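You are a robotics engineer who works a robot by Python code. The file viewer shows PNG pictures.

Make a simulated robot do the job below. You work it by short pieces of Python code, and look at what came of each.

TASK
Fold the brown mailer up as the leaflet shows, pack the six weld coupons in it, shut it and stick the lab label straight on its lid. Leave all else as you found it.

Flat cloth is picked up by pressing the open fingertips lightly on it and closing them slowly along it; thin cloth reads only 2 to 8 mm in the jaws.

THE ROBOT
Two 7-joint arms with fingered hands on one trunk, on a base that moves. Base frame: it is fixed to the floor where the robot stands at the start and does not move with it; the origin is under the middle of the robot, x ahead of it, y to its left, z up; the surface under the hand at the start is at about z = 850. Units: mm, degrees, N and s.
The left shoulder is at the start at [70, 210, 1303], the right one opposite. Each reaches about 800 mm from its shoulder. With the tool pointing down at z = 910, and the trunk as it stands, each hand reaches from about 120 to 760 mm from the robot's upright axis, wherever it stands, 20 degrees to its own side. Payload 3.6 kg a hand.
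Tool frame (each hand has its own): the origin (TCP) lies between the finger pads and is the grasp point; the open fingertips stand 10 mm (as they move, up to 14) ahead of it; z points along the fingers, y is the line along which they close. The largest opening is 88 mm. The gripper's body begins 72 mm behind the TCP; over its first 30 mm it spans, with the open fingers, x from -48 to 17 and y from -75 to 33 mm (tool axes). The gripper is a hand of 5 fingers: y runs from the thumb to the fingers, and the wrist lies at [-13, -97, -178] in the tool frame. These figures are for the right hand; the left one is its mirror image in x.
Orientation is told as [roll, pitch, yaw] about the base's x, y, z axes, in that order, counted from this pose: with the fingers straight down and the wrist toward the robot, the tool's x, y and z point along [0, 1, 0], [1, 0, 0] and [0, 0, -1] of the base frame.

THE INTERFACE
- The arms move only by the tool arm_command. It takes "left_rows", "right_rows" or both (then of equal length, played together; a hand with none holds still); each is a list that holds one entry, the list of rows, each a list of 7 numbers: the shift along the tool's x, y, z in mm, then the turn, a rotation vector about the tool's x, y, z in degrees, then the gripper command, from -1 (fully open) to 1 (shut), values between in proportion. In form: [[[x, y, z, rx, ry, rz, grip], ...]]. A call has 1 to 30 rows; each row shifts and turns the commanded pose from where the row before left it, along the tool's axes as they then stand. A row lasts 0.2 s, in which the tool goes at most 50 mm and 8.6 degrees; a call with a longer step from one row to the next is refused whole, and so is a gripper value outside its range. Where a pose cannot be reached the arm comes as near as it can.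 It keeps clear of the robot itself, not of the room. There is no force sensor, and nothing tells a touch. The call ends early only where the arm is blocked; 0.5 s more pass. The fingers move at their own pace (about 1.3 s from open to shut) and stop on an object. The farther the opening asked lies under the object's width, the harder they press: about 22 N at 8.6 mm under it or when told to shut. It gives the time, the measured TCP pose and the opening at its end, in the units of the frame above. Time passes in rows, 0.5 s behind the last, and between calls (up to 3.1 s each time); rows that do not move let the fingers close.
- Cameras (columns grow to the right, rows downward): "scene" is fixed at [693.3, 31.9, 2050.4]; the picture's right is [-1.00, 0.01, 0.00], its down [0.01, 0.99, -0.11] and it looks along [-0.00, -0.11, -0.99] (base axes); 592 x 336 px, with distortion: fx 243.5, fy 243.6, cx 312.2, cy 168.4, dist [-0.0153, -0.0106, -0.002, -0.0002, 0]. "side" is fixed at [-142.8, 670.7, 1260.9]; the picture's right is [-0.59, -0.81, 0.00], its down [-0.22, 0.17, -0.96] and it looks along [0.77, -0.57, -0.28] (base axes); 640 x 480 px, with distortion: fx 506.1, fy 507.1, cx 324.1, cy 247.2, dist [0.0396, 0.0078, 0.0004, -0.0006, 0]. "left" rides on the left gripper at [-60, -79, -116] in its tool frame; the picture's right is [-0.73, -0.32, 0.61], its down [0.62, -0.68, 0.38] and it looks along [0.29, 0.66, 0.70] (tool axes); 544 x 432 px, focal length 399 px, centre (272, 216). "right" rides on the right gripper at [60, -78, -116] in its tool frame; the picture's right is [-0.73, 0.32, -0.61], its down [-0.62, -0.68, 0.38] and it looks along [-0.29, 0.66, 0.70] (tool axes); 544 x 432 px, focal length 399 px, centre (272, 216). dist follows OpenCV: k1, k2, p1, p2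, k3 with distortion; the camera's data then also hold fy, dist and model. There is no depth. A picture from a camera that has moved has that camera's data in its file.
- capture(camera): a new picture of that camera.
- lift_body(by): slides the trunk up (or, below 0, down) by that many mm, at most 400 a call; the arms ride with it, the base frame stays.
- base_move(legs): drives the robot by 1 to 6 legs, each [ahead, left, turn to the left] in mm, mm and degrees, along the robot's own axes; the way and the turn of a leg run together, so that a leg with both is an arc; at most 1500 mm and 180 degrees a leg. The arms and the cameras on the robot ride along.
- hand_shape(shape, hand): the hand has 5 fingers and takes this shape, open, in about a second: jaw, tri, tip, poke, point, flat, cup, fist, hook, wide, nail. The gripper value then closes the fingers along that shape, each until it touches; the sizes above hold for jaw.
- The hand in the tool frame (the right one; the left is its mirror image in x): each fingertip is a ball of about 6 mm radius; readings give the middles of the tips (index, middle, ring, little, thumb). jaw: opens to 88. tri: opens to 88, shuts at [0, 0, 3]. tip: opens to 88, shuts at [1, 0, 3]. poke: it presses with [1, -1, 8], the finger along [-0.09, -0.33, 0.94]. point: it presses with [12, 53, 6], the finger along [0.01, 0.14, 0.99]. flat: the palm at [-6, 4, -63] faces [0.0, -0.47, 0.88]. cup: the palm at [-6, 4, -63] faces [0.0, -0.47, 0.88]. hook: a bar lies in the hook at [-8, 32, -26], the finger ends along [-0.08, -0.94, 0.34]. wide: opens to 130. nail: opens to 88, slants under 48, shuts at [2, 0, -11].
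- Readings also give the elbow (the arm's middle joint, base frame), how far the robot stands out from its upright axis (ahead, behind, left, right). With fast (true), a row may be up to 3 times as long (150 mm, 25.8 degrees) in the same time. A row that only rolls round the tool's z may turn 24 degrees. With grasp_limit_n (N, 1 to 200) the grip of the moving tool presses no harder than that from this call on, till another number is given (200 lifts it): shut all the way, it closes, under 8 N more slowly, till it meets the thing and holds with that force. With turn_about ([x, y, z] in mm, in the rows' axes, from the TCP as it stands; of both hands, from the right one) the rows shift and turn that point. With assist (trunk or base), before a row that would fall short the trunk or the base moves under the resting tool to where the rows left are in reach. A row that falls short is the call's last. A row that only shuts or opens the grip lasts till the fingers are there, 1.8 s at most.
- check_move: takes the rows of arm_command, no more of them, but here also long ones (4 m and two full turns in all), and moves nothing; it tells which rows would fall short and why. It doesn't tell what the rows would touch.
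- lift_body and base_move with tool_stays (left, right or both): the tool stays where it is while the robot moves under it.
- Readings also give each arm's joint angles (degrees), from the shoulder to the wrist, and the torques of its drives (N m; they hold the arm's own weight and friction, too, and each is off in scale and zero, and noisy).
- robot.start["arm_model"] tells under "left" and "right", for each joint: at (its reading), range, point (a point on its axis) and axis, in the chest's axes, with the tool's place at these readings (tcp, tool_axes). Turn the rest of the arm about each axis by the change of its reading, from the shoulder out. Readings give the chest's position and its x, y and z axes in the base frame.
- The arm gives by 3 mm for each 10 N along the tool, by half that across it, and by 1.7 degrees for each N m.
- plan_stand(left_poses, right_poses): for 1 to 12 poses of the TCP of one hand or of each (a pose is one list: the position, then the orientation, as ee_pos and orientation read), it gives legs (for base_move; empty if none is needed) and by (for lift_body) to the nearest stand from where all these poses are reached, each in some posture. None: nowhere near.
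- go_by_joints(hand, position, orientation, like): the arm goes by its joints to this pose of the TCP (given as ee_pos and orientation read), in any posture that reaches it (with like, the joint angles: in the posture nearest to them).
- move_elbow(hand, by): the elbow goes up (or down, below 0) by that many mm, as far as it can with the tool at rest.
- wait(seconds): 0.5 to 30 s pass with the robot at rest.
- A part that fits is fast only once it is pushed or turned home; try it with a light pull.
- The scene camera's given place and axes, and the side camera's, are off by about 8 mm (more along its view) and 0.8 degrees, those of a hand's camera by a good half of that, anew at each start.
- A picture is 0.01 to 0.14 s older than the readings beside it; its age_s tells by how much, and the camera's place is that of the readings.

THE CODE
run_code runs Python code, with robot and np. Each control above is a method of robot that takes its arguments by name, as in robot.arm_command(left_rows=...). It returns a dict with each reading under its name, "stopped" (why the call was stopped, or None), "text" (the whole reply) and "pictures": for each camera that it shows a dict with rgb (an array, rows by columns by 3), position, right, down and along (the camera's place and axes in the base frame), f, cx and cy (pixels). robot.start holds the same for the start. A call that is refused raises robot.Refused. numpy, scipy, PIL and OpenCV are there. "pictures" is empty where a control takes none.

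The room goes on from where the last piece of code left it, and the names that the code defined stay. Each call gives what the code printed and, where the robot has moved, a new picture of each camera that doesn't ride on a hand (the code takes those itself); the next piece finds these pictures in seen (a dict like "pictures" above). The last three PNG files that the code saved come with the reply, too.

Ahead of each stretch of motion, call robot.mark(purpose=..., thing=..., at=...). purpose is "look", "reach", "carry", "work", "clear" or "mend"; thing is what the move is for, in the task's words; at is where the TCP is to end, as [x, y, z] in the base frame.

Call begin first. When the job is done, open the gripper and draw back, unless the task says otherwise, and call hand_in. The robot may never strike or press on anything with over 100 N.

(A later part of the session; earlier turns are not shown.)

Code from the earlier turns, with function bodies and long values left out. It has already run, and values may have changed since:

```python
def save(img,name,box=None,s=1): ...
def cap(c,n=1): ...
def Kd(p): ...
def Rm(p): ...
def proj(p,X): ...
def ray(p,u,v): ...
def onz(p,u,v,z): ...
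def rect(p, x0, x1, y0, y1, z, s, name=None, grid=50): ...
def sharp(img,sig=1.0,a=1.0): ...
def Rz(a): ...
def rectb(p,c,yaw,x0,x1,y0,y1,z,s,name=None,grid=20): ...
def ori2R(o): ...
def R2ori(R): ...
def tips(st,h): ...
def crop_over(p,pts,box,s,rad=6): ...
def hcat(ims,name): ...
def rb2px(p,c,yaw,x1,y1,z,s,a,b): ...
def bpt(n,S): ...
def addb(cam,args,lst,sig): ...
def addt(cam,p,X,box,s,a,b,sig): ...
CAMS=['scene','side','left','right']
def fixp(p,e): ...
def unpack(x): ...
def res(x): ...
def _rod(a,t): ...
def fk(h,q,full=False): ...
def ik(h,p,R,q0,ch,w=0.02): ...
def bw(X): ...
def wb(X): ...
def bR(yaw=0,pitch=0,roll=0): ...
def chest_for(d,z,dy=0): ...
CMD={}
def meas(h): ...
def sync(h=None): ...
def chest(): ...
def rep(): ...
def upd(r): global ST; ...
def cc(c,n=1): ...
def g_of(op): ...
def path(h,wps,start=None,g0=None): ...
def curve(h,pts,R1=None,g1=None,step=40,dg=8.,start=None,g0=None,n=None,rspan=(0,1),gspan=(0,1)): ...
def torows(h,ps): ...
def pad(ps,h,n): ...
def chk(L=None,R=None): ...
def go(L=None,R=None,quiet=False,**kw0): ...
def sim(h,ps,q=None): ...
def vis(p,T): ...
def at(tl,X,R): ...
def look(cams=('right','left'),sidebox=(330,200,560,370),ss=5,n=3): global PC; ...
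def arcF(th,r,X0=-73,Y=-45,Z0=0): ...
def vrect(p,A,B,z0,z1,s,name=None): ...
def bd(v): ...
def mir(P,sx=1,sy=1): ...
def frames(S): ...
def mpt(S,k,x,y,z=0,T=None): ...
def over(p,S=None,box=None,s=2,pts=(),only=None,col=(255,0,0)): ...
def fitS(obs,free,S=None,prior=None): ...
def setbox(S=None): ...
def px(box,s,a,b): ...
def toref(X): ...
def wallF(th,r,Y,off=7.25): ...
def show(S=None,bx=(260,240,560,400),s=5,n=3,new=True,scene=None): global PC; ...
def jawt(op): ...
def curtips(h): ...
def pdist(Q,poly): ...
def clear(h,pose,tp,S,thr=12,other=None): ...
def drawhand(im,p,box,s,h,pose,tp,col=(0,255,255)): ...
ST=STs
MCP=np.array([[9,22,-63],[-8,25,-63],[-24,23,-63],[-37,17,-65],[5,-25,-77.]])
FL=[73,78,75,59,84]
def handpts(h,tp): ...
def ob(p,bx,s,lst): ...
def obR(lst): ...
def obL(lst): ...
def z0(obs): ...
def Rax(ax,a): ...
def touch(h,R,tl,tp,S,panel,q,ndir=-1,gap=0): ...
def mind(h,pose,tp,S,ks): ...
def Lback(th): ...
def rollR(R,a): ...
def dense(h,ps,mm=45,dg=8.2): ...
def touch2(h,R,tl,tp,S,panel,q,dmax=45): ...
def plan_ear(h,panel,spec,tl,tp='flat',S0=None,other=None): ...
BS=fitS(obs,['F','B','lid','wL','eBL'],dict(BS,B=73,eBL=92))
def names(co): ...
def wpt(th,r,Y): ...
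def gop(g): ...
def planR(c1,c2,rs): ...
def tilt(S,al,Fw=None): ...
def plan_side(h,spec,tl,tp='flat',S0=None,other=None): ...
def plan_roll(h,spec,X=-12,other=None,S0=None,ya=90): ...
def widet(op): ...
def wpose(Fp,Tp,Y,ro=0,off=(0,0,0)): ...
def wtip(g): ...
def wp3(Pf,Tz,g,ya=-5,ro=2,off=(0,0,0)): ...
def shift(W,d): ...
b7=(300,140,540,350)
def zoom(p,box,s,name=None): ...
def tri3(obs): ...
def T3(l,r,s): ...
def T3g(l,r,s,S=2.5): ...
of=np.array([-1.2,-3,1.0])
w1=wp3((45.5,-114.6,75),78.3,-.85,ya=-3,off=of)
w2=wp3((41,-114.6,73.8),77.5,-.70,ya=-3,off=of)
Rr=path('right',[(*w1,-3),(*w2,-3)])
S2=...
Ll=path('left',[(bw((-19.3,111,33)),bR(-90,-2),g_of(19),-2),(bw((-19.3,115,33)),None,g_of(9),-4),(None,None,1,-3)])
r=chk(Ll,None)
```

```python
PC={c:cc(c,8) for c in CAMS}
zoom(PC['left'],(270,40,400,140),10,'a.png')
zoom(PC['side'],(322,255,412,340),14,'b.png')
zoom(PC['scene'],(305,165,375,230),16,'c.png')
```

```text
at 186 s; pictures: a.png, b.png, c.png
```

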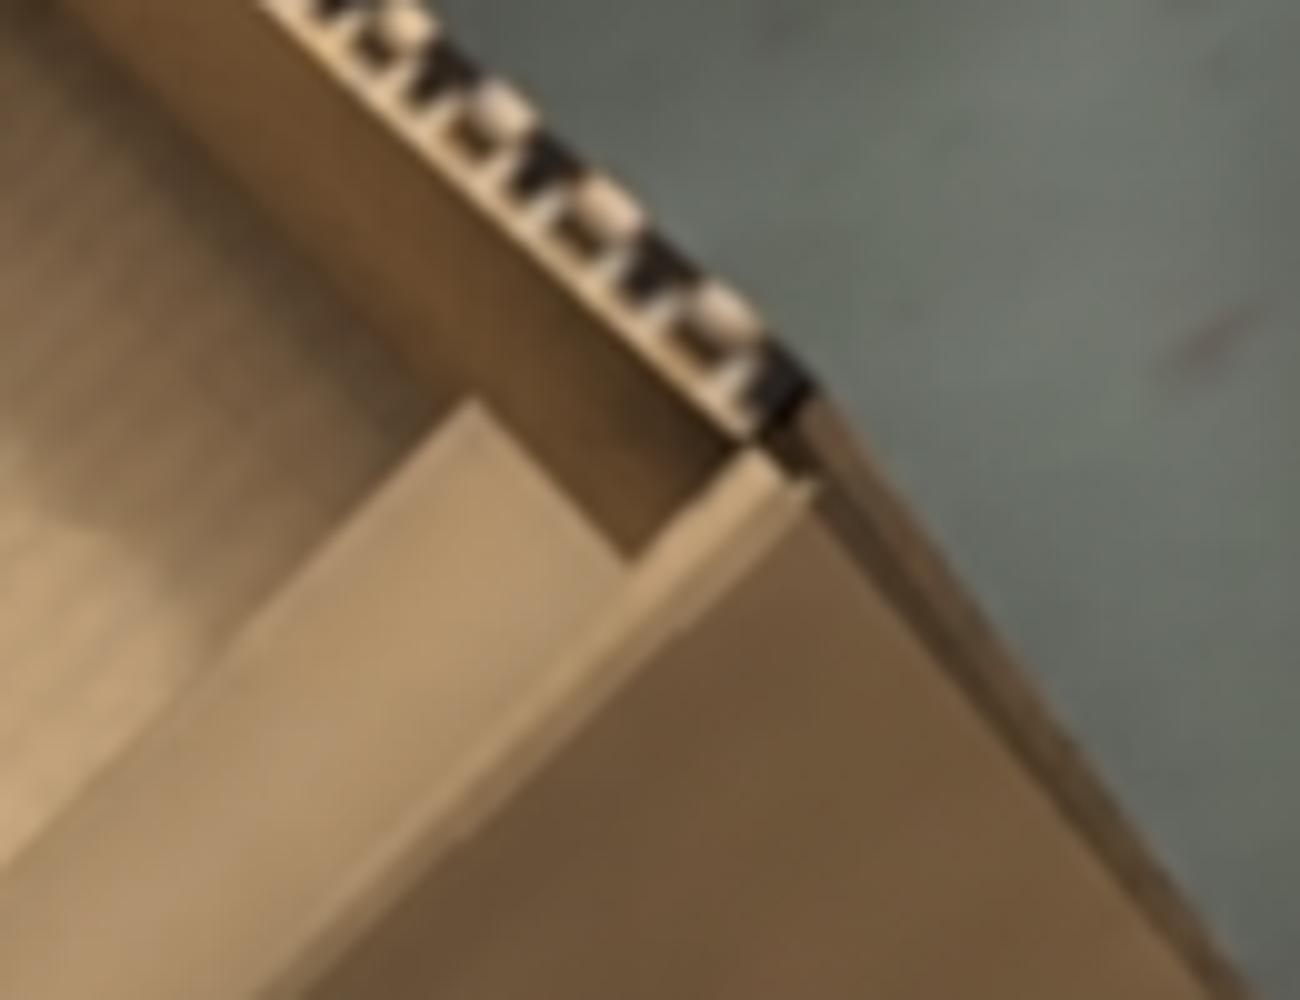

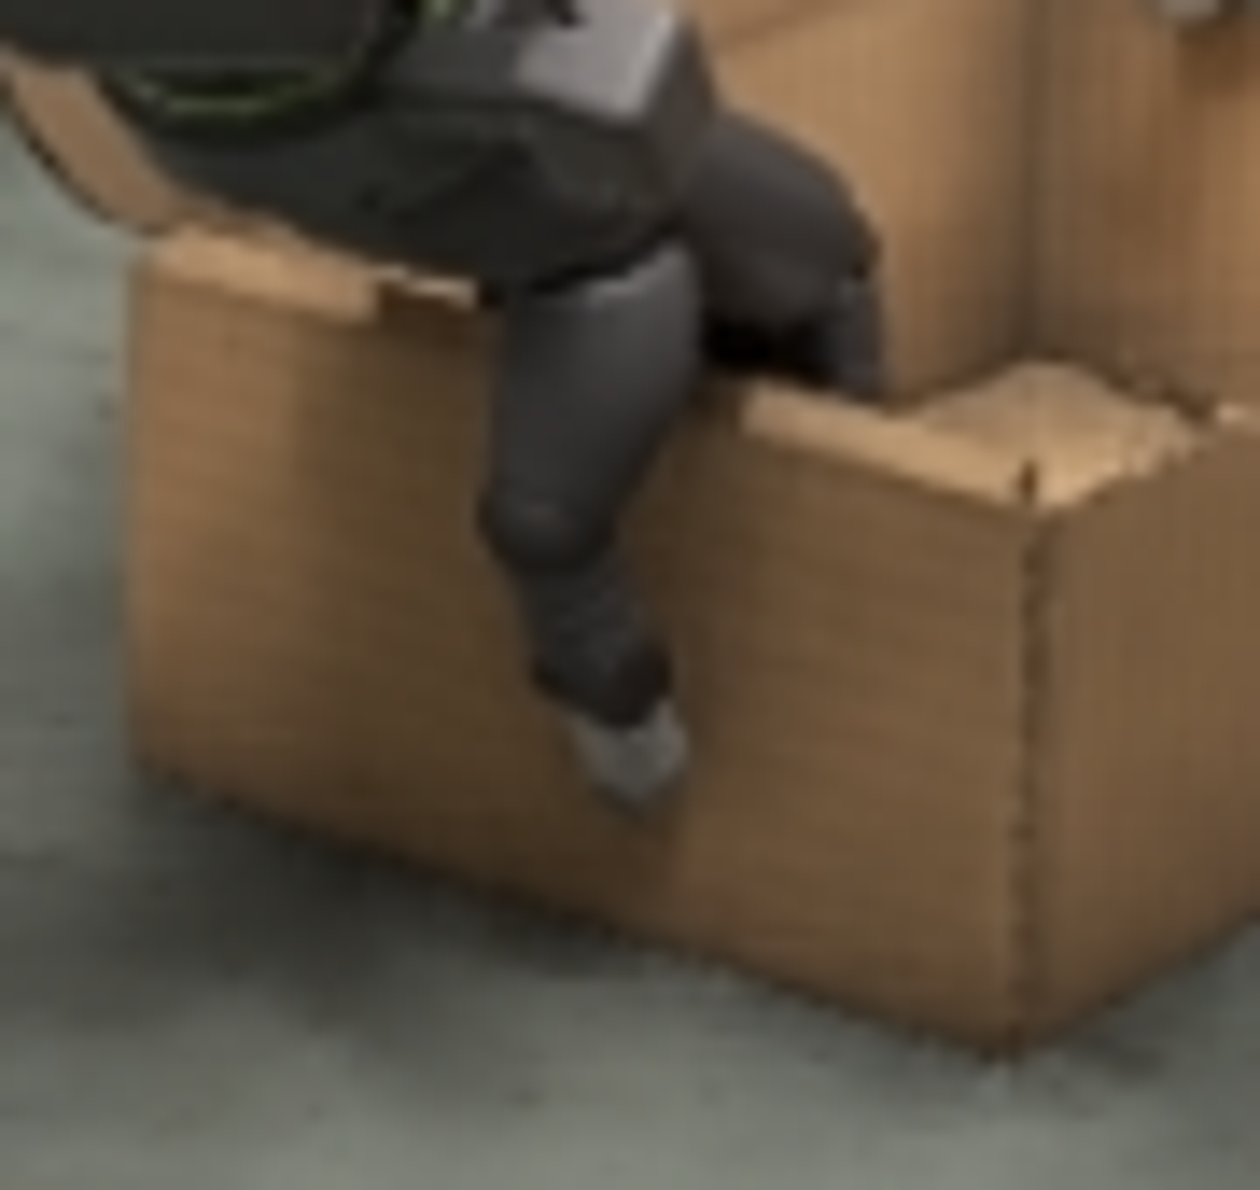

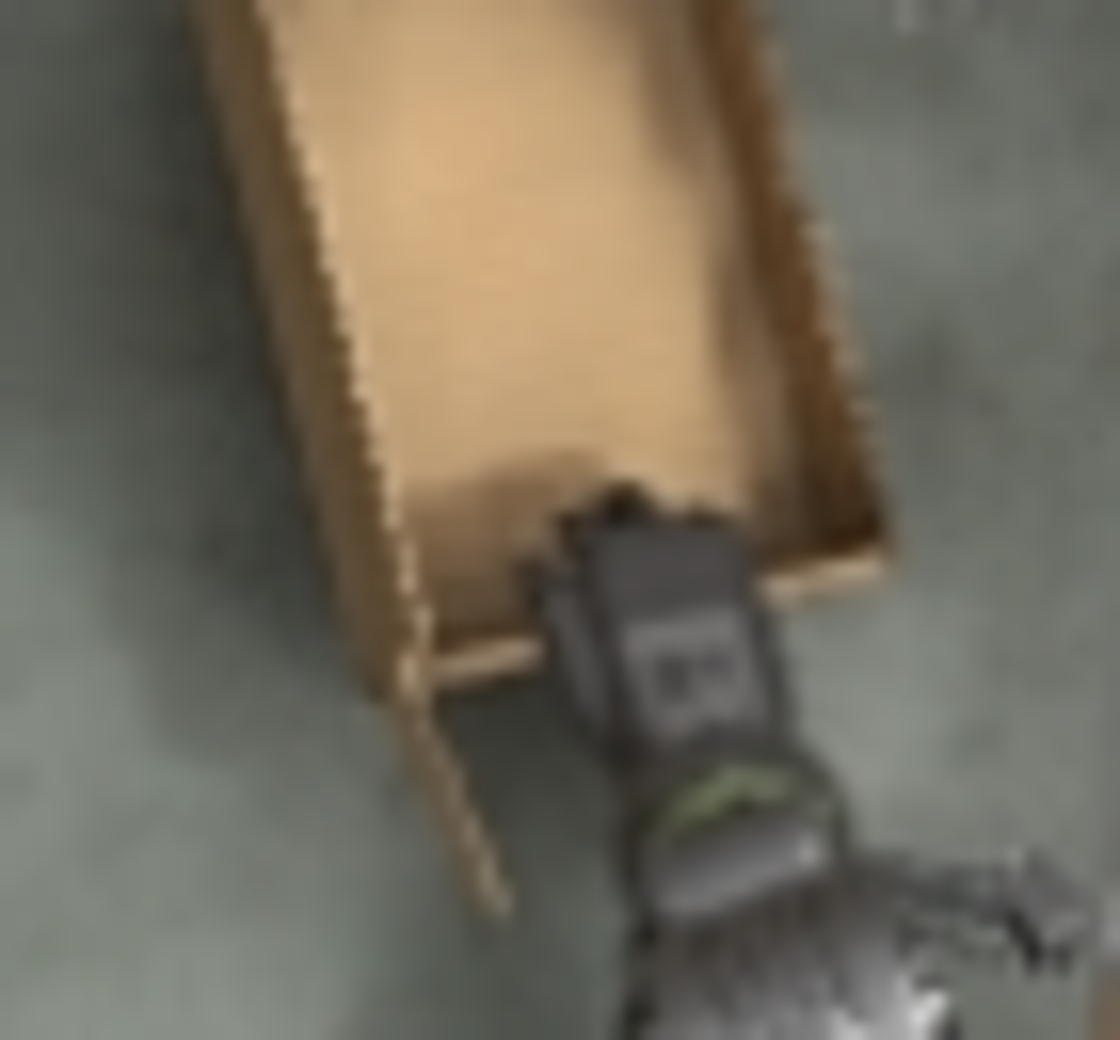

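```python
S2.update(sL=90,iL=90)
bz=(270,40,400,140)
o=z0(ob(PC['right'],(0,0),2.5,[('base',(55.5,-111.2),632,528),('base',(24.5,-111.2),594,626),('base',(-24.5,-111.2),517,810),('base',(-55.5,-111.2),456,962),('eBR',(135.7,-186.7),737,626),('eFR',(-135.7,-186.7),742,675)])+ob(PC['left'],(0,0),2.5,[('F',(-153,115),874,200),('base',(-75.5,119),1122,558),('eBR',(135.7,-186.7),352,135),('eFR',(-135.7,-186.7),364,98),('base',(-24.5,-111.2),558,193),('base',(-55.5,-111.2),622,122)])+ob(PC['side'],b7,6,[('base',(-75.5,-115),921,935),('iR',(-70.6,-278.5),1097,819),('oL',(-77,119),566,1140),('oL',(77,119),190,1016),('wR',(271.5,-175.3),675,343),('eBR',(135.7,-186.7),735,738),('F',(-153,-115),940,750),('oL',(77,196),190,800)]))
S1=fitS(o,['x','y','yaw','z','rx','ry','B','F','eBR','eFR','oL'],S2)
p=PC['left']
T=frames(S1); Rb,tb=T['base']
def onX(p,uv,X):
    d=Rb.T@ray(p,*uv); c=Rb.T@(p['position']-tb); return c+d*(X-c[0])/d[0]
for X in (-72,-73,-75):
    a=onX(p,px(bz,10,474,397),X); b=onX(p,px(bz,10,632,570),X); print(X,a.round(1),b.round(1),(a-b).round(1))
print(onX(p,px(bz,10,815,485),-77).round(1),onX(p,px(bz,10,755,445),-77).round(1))
over(PC['left'],S1,box=bz,s=10).save('a.png'); over(PC['side'],S1,box=b7,s=6).save('b.png')
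```

```text
{'x': np.float64(47.1), 'y': np.float64(-32.3), 'yaw': np.float64(22.8), 'z': np.float64(-0.4), 'rx': np.float64(0.7), 'ry': np.float64(-0.3), 'B': np.float64(90.1), 'F': np.float64(87.6), 'eBR': np.float64(90.2), 'eFR': np.float64(88.2), 'oL': np.float64(87.5)} res [ 0.1  2.2 -0.5  0.8 -0.4  0.5 -0.3 -2.3 -0.5  0.1  0.4 -0.9  0.2  0.6 -0.2 -3.3 -1.4 -0.9 -1.5 -0.4 -0.3  1.5  0.4  1.3 -0.2  0.7  0.4  1.6  0.7 -0.4  0.6
 -1.   0.3 -0.4  0.8  0.2  0.7 -1.8 -0.1 -0.1]
-72 [-72. 138. 100.] [-72.  141.6  97.2] [ 0.  -3.6  2.8]
-73 [-73.  107.9  80. ] [-73.  113.2  76. ] [ 0.  -5.2  4. ]
-75 [-75.   47.8  40.1] [-75.   56.3  33.5] [ 0.  -8.5  6.5]
[-77.  124.5  82.5] [-77.  118.7  80.2]
at 186 s; pictures: a.png, b.png
```

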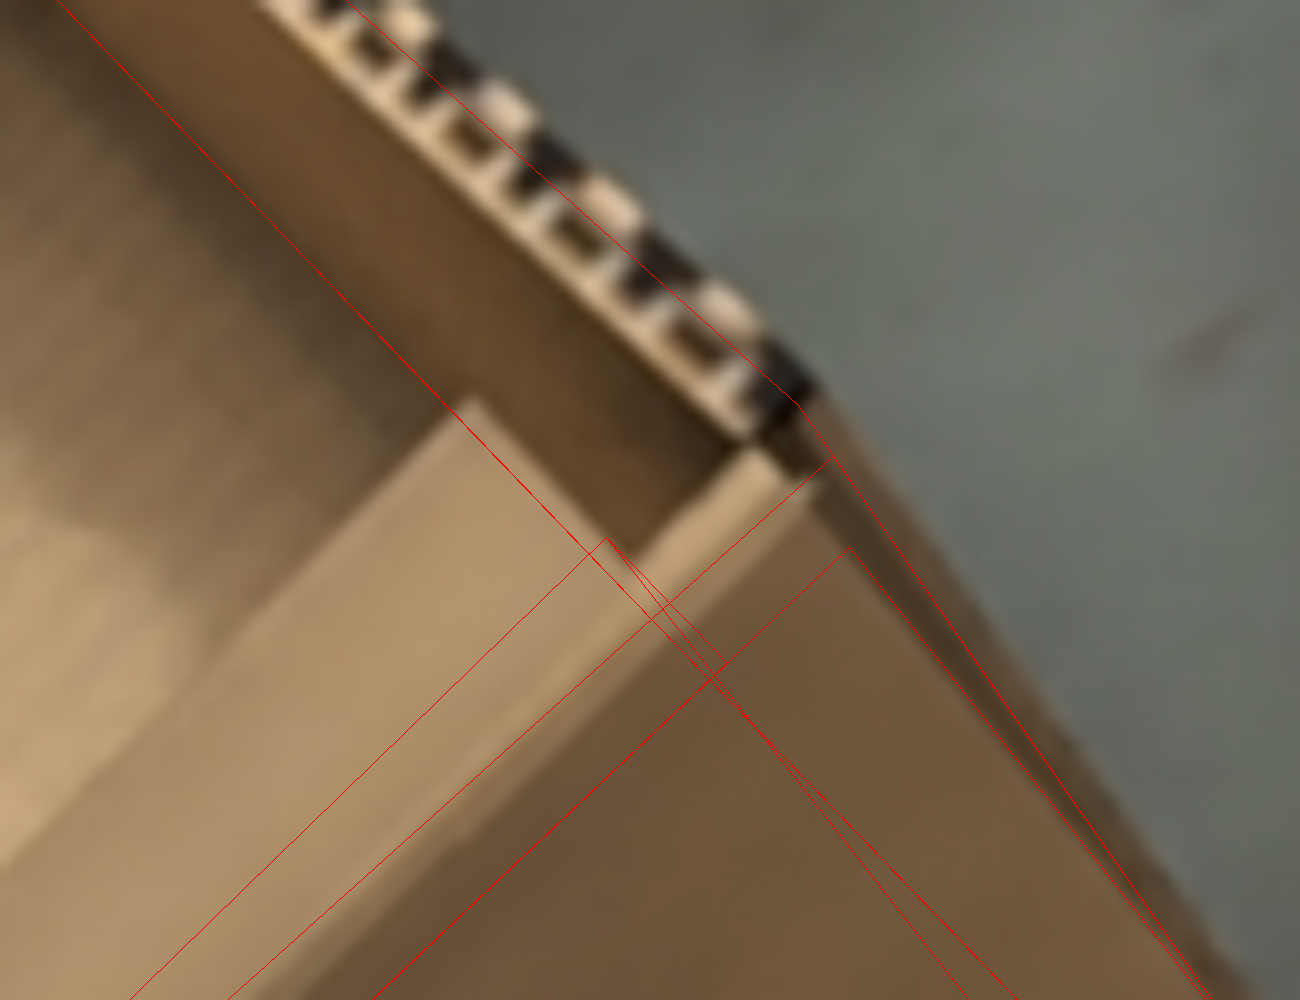

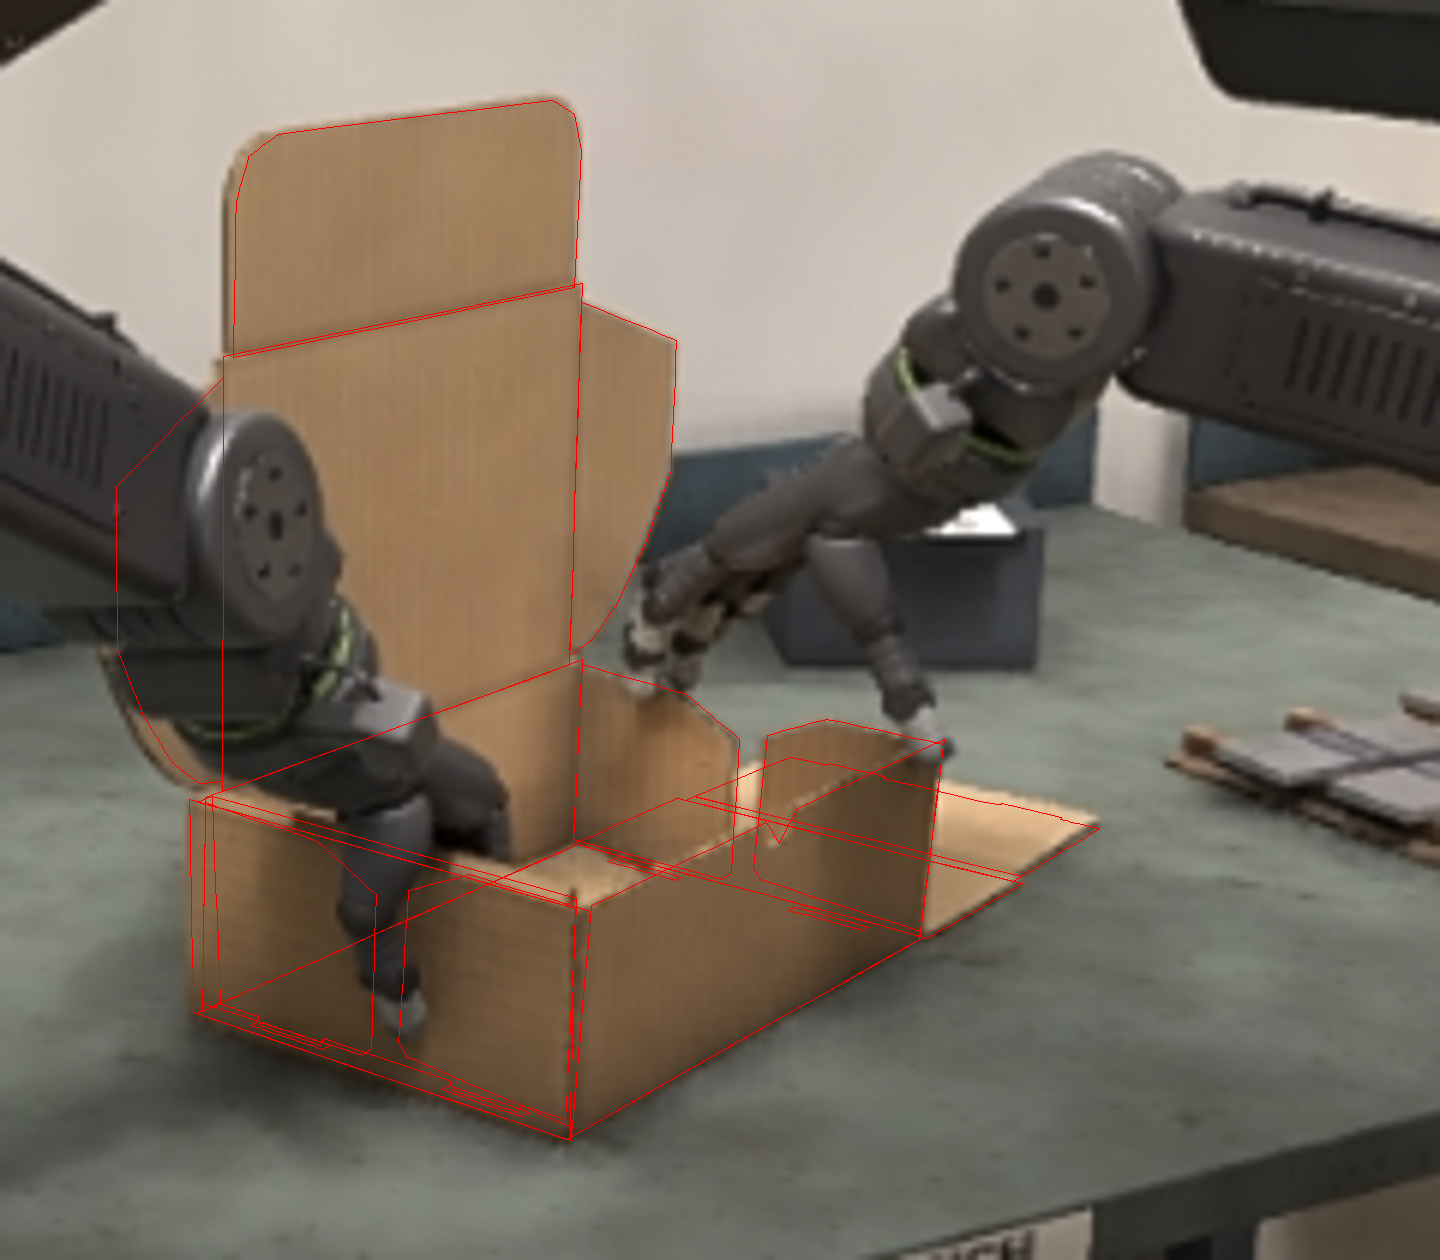

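```python
BS.update(S1); BS.update(z=0,rx=0,ry=0,oL=90); setbox()
pL=wb(CMD['left'][0]); print(pL)
Ll=path('left',[(None,None,g_of(12),-1),(bw(pL+[0,-6,0]),None,g_of(27),-3)])
robot.mark(purpose='work',thing='brown mailer: try the left wall lock',at=Ll[-1][0].round().tolist())
go(Ll,None)
print('L tips',[wb(t).round(1) for t in tips(ST,'left')])
PC={c:cc(c,6) for c in CAMS}
zoom(PC['left'],(0,0,544,432),2.5,'a.png')
zoom(PC['side'],(322,255,412,340),14,'b.png')
zoom(PC['scene'],(305,165,375,230),16,'c.png')
```

```text
[-17.7 120.5  33. ]
left box [-18.3 113.9  32.5] ori [  0.3  -2.  -91.8] open 29.1 err [-0.6 -0.6 -0.5] [-0.  -0.3 -0.1] q [ 51.  43. -95.  96.  65. -25. -14.]
right box [-23.2 -96.3  73.4] ori [ 2.2  0.7 -4.7] open 120.1 err [ 0.7 -2.9  3.6] [ 0.2 -0.5  0. ] q [ 13.  20. -30.  99.  17. -65.  15.]
t 187.4 stopped None
L tips [array([-23.9,  92.3,  30.9]), array([-8.9, 93.9, 31. ]), array([ 4.2, 92.2, 33.1]), array([15.4, 92. , 43.5]), array([-17.9, 135. ,  28.8])]
at 187 s; pictures: scene, side, a.png, b.png, c.png
```

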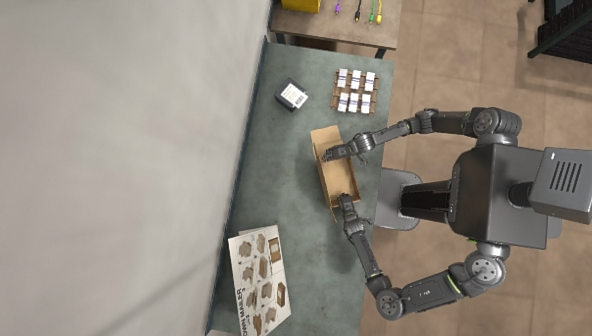

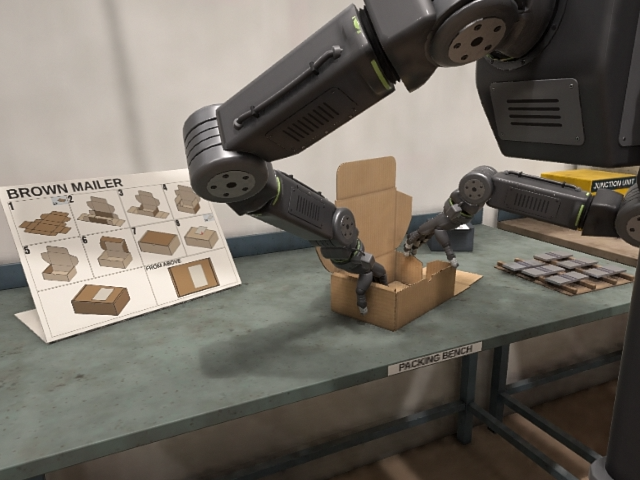

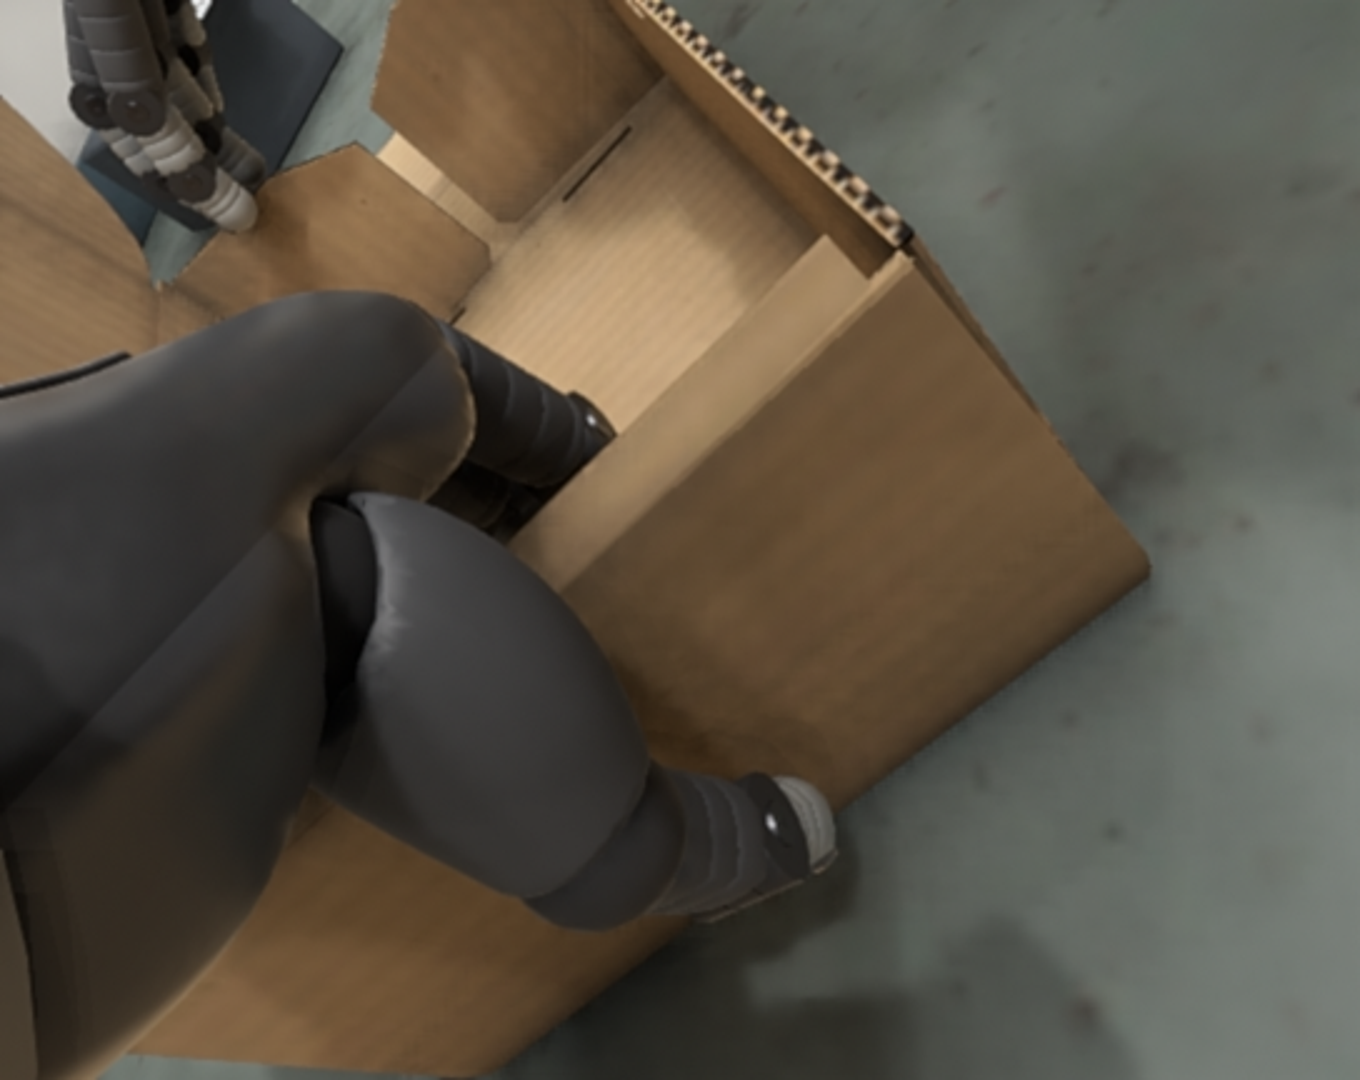

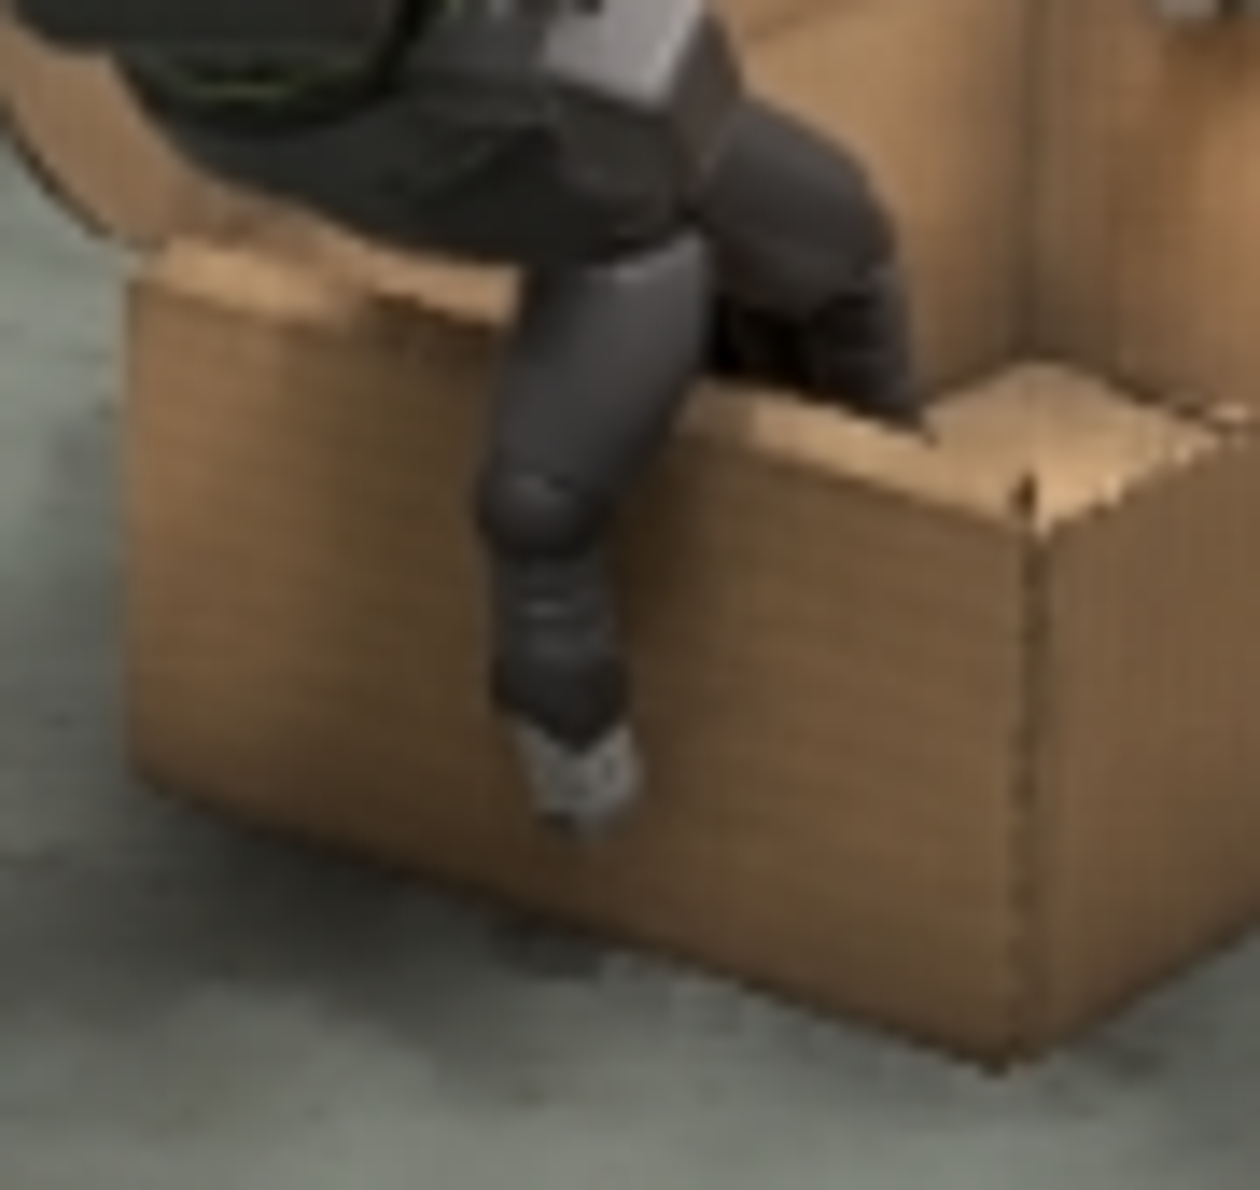

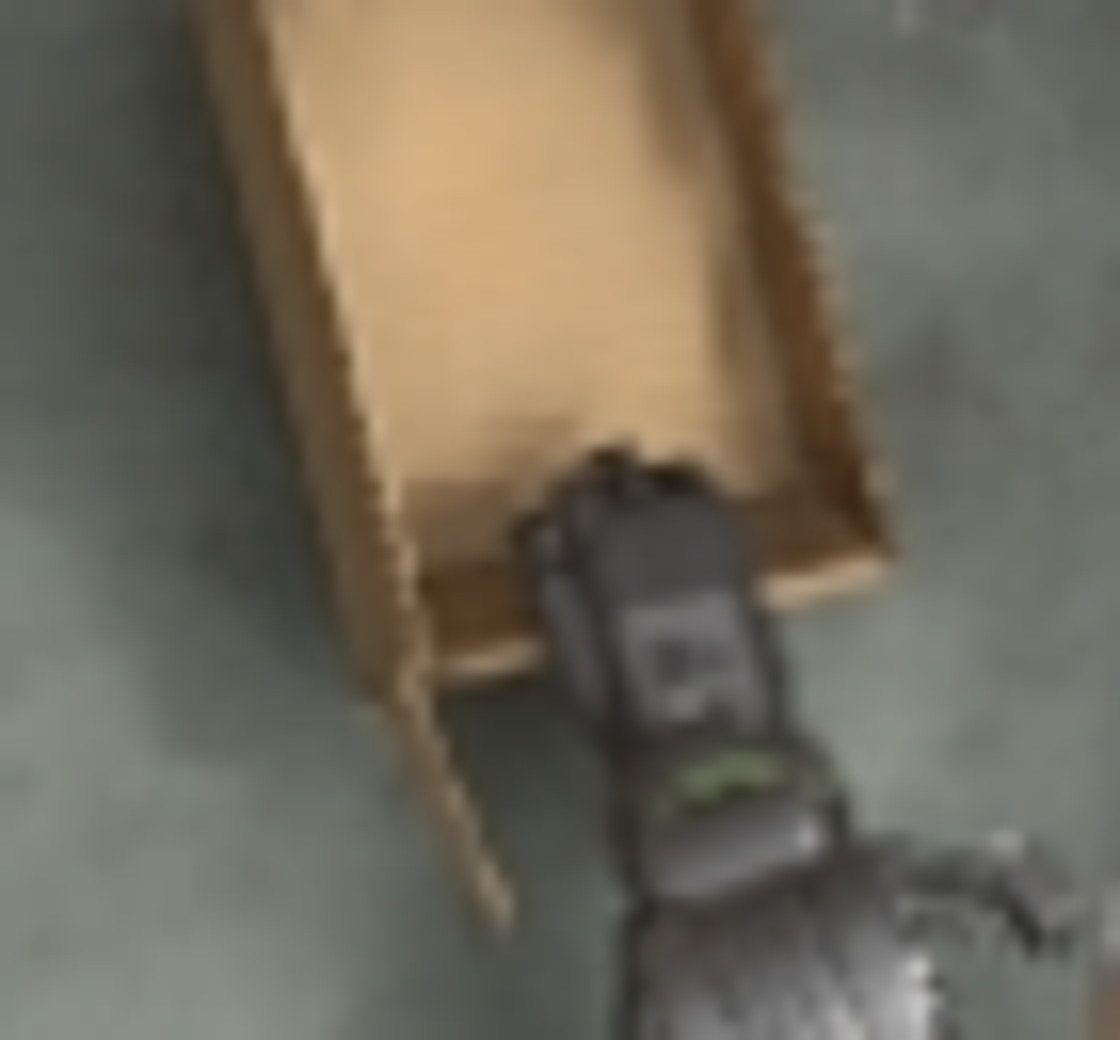

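```python
print(MCP,FL)
S3=dict(BS); S3.update(sL=62,iL=114,oL=89,B=89,F=88)
for pi in (-2,-8):
  for z in (33,27,23,20,17):
    print(pi,z,clear('left',(bw((-18,116,z)),bR(-90,pi)),jawt(17),S3,6))
# thumb as seen: project tool points on the side view
im=crop_over(PC['side'],[meas('left')[0]+meas('left')[1]@np.array(v,float) for v in [(6,4,-63),(0,0,0)]],(322,225,412,340),12,rad=2); im.save('a.png')
```

```text
[[  9.  22. -63.]
 [ -8.  25. -63.]
 [-24.  23. -63.]
 [-37.  17. -65.]
 [  5. -25. -77.]] [73, 78, 75, 59, 84]
-2 33 eFL:middle2 2,index2 2,ring2 6 | eBL:ring2 5 | oL:thumb2 5 | iL:index2 -0,middle2 -0,ring2 0
-2 27 eFL:middle2 2,index2 2,ring2 6 | eBL:ring2 5 | oL:thumb2 6 | sL:palm 3,little0 5 | iL:index2 -1,middle2 -1,ring2 -0
-2 23 eFL:middle2 2,index2 2,palm 5 | eBL:ring2 5 | oL:palm 5,thumb2 6 | sL:palm -1,little0 3 | iL:index2 -1,palm -1,middle2 -1
-2 20 eFL:middle2 2,index2 2,palm 3 | eBL:ring2 5 | oL:palm 2,thumb2 6 | sL:palm -4,little0 2 | iL:palm -4,index2 -1,middle2 -1
-2 17 eFL:palm 0,middle2 2,index2 2 | eBL:palm 4,ring2 5 | oL:palm -1,thumb2 6 | sL:palm -7,little0 2 | iL:palm -7,index2 -2,middle2 -1
-8 33 eFL:middle2 2,index2 3,ring2 6 | eBL:little2 5,ring2 5 | oL:thumb2 5 | sL:little0 3 | iL:index2 0,ring2 0,middle2 0
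-8 27 eFL:middle2 2,index2 3,index0 6 | eBL:little2 5,ring2 5 | oL:thumb2 5,palm 6 | sL:little0 0,palm 1,index0 3 | iL:index2 -0,ring2 -0,middle2 -0
-8 23 eFL:middle2 2,index2 3,palm 4 | eBL:little2 5,ring2 5,little0 5 | oL:palm 2,little0 5,thumb2 5 | sL:palm -3,little0 -2,index0 2 | iL:palm -3,little0 -2,index2 -1
-8 20 eFL:palm 1,middle2 2,index0 2 | eBL:little0 3,little2 5,palm 5 | oL:palm -1,little0 3,thumb2 5 | sL:palm -6,little0 -4,index0 0 | iL:palm -6,little0 -4,index2 -1
-8 17 eFL:palm -2,index0 1,middle2 2 | eBL:little0 2,palm 2,little2 5 | oL:palm -4,little0 2,thumb2 5 | sL:palm -9,little0 -5,index0 0 | iL:palm -9,little0 -5,index2 -1
at 187 s; pictures: a.png
```

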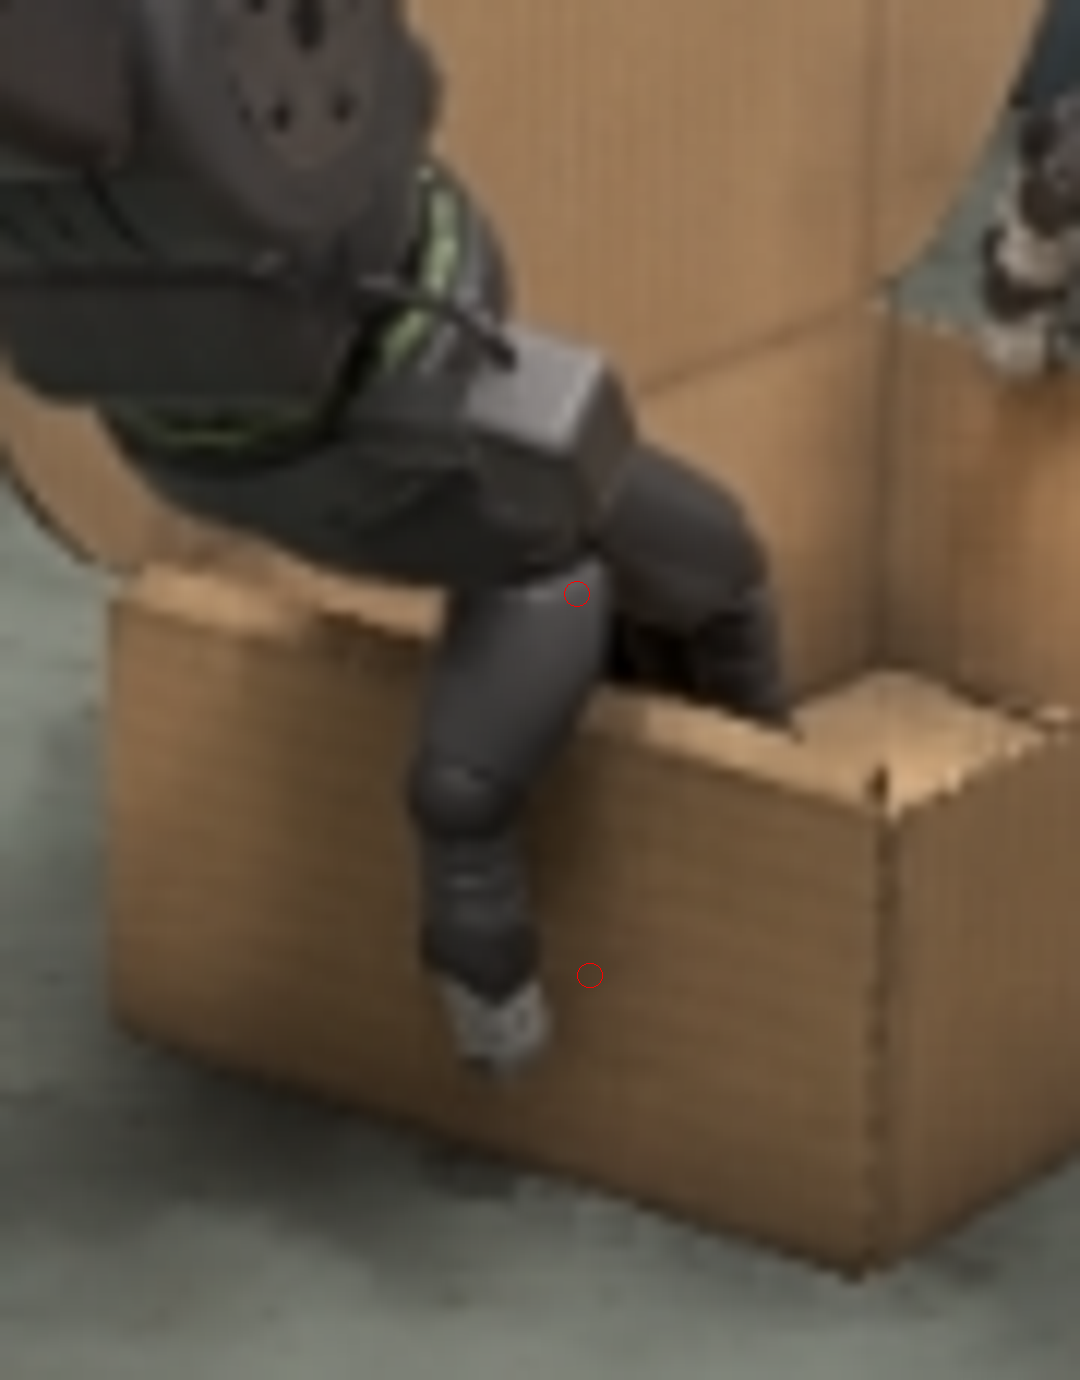

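```python
Ll=path('left',[(bw((-17.7,116.5,26)),bR(-90,-2),g_of(18),-3),(bw((-17.7,116.5,17)),None,None,-4)])
r=chk(Ll,None)
if 'every row' in r['text']:
    robot.mark(purpose='work',thing='brown mailer: press the left wall top down',at=Ll[-1][0].round().tolist())
    go(Ll,None)
    print('L tips',[wb(t).round(1) for t in tips(ST,'left')])
    PC={c:cc(c,6) for c in CAMS}
    zoom(PC['left'],(0,0,544,432),2.5,'a.png')
    zoom(PC['side'],(322,255,412,340),14,'b.png')
    zoom(PC['scene'],(305,165,375,230),16,'c.png')
```

```text
7 rows: every row is in reach
left fingertips at the last pose, as now bent (base frame): [[539.0, 33.0, 865.0], [553.0, 38.0, 865.0], [566.0, 41.0, 868.0], [577.0, 43.0, 880.0], [534.0, 76.0, 864.0]]
left box [-16.7 113.7  18.2] ori [  0.1  -2.1 -90. ] open 16.4 err [ 1.  -2.8  1.2] [-0.1 -0.1 -0. ] q [ 49.  42. -94.  94.  63. -23. -12.]
right box [-23.3 -96.7  73.3] ori [ 2.2  0.8 -4.9] open 120.1 err [ 0.6 -3.3  3.5] [ 0.2 -0.4 -0.2] q [ 13.  20. -30.  99.  17. -65.  16.]
t 189.5 stopped None
L tips [array([-21.8,  98.9,  14.8]), array([-7.6, 98.3, 14. ]), array([ 6.3, 99.1, 19.1]), array([19.4, 97.1, 29.4]), array([-16.7, 127.3,  14.5])]
at 189 s; pictures: scene, side, a.png, b.png, c.png
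```

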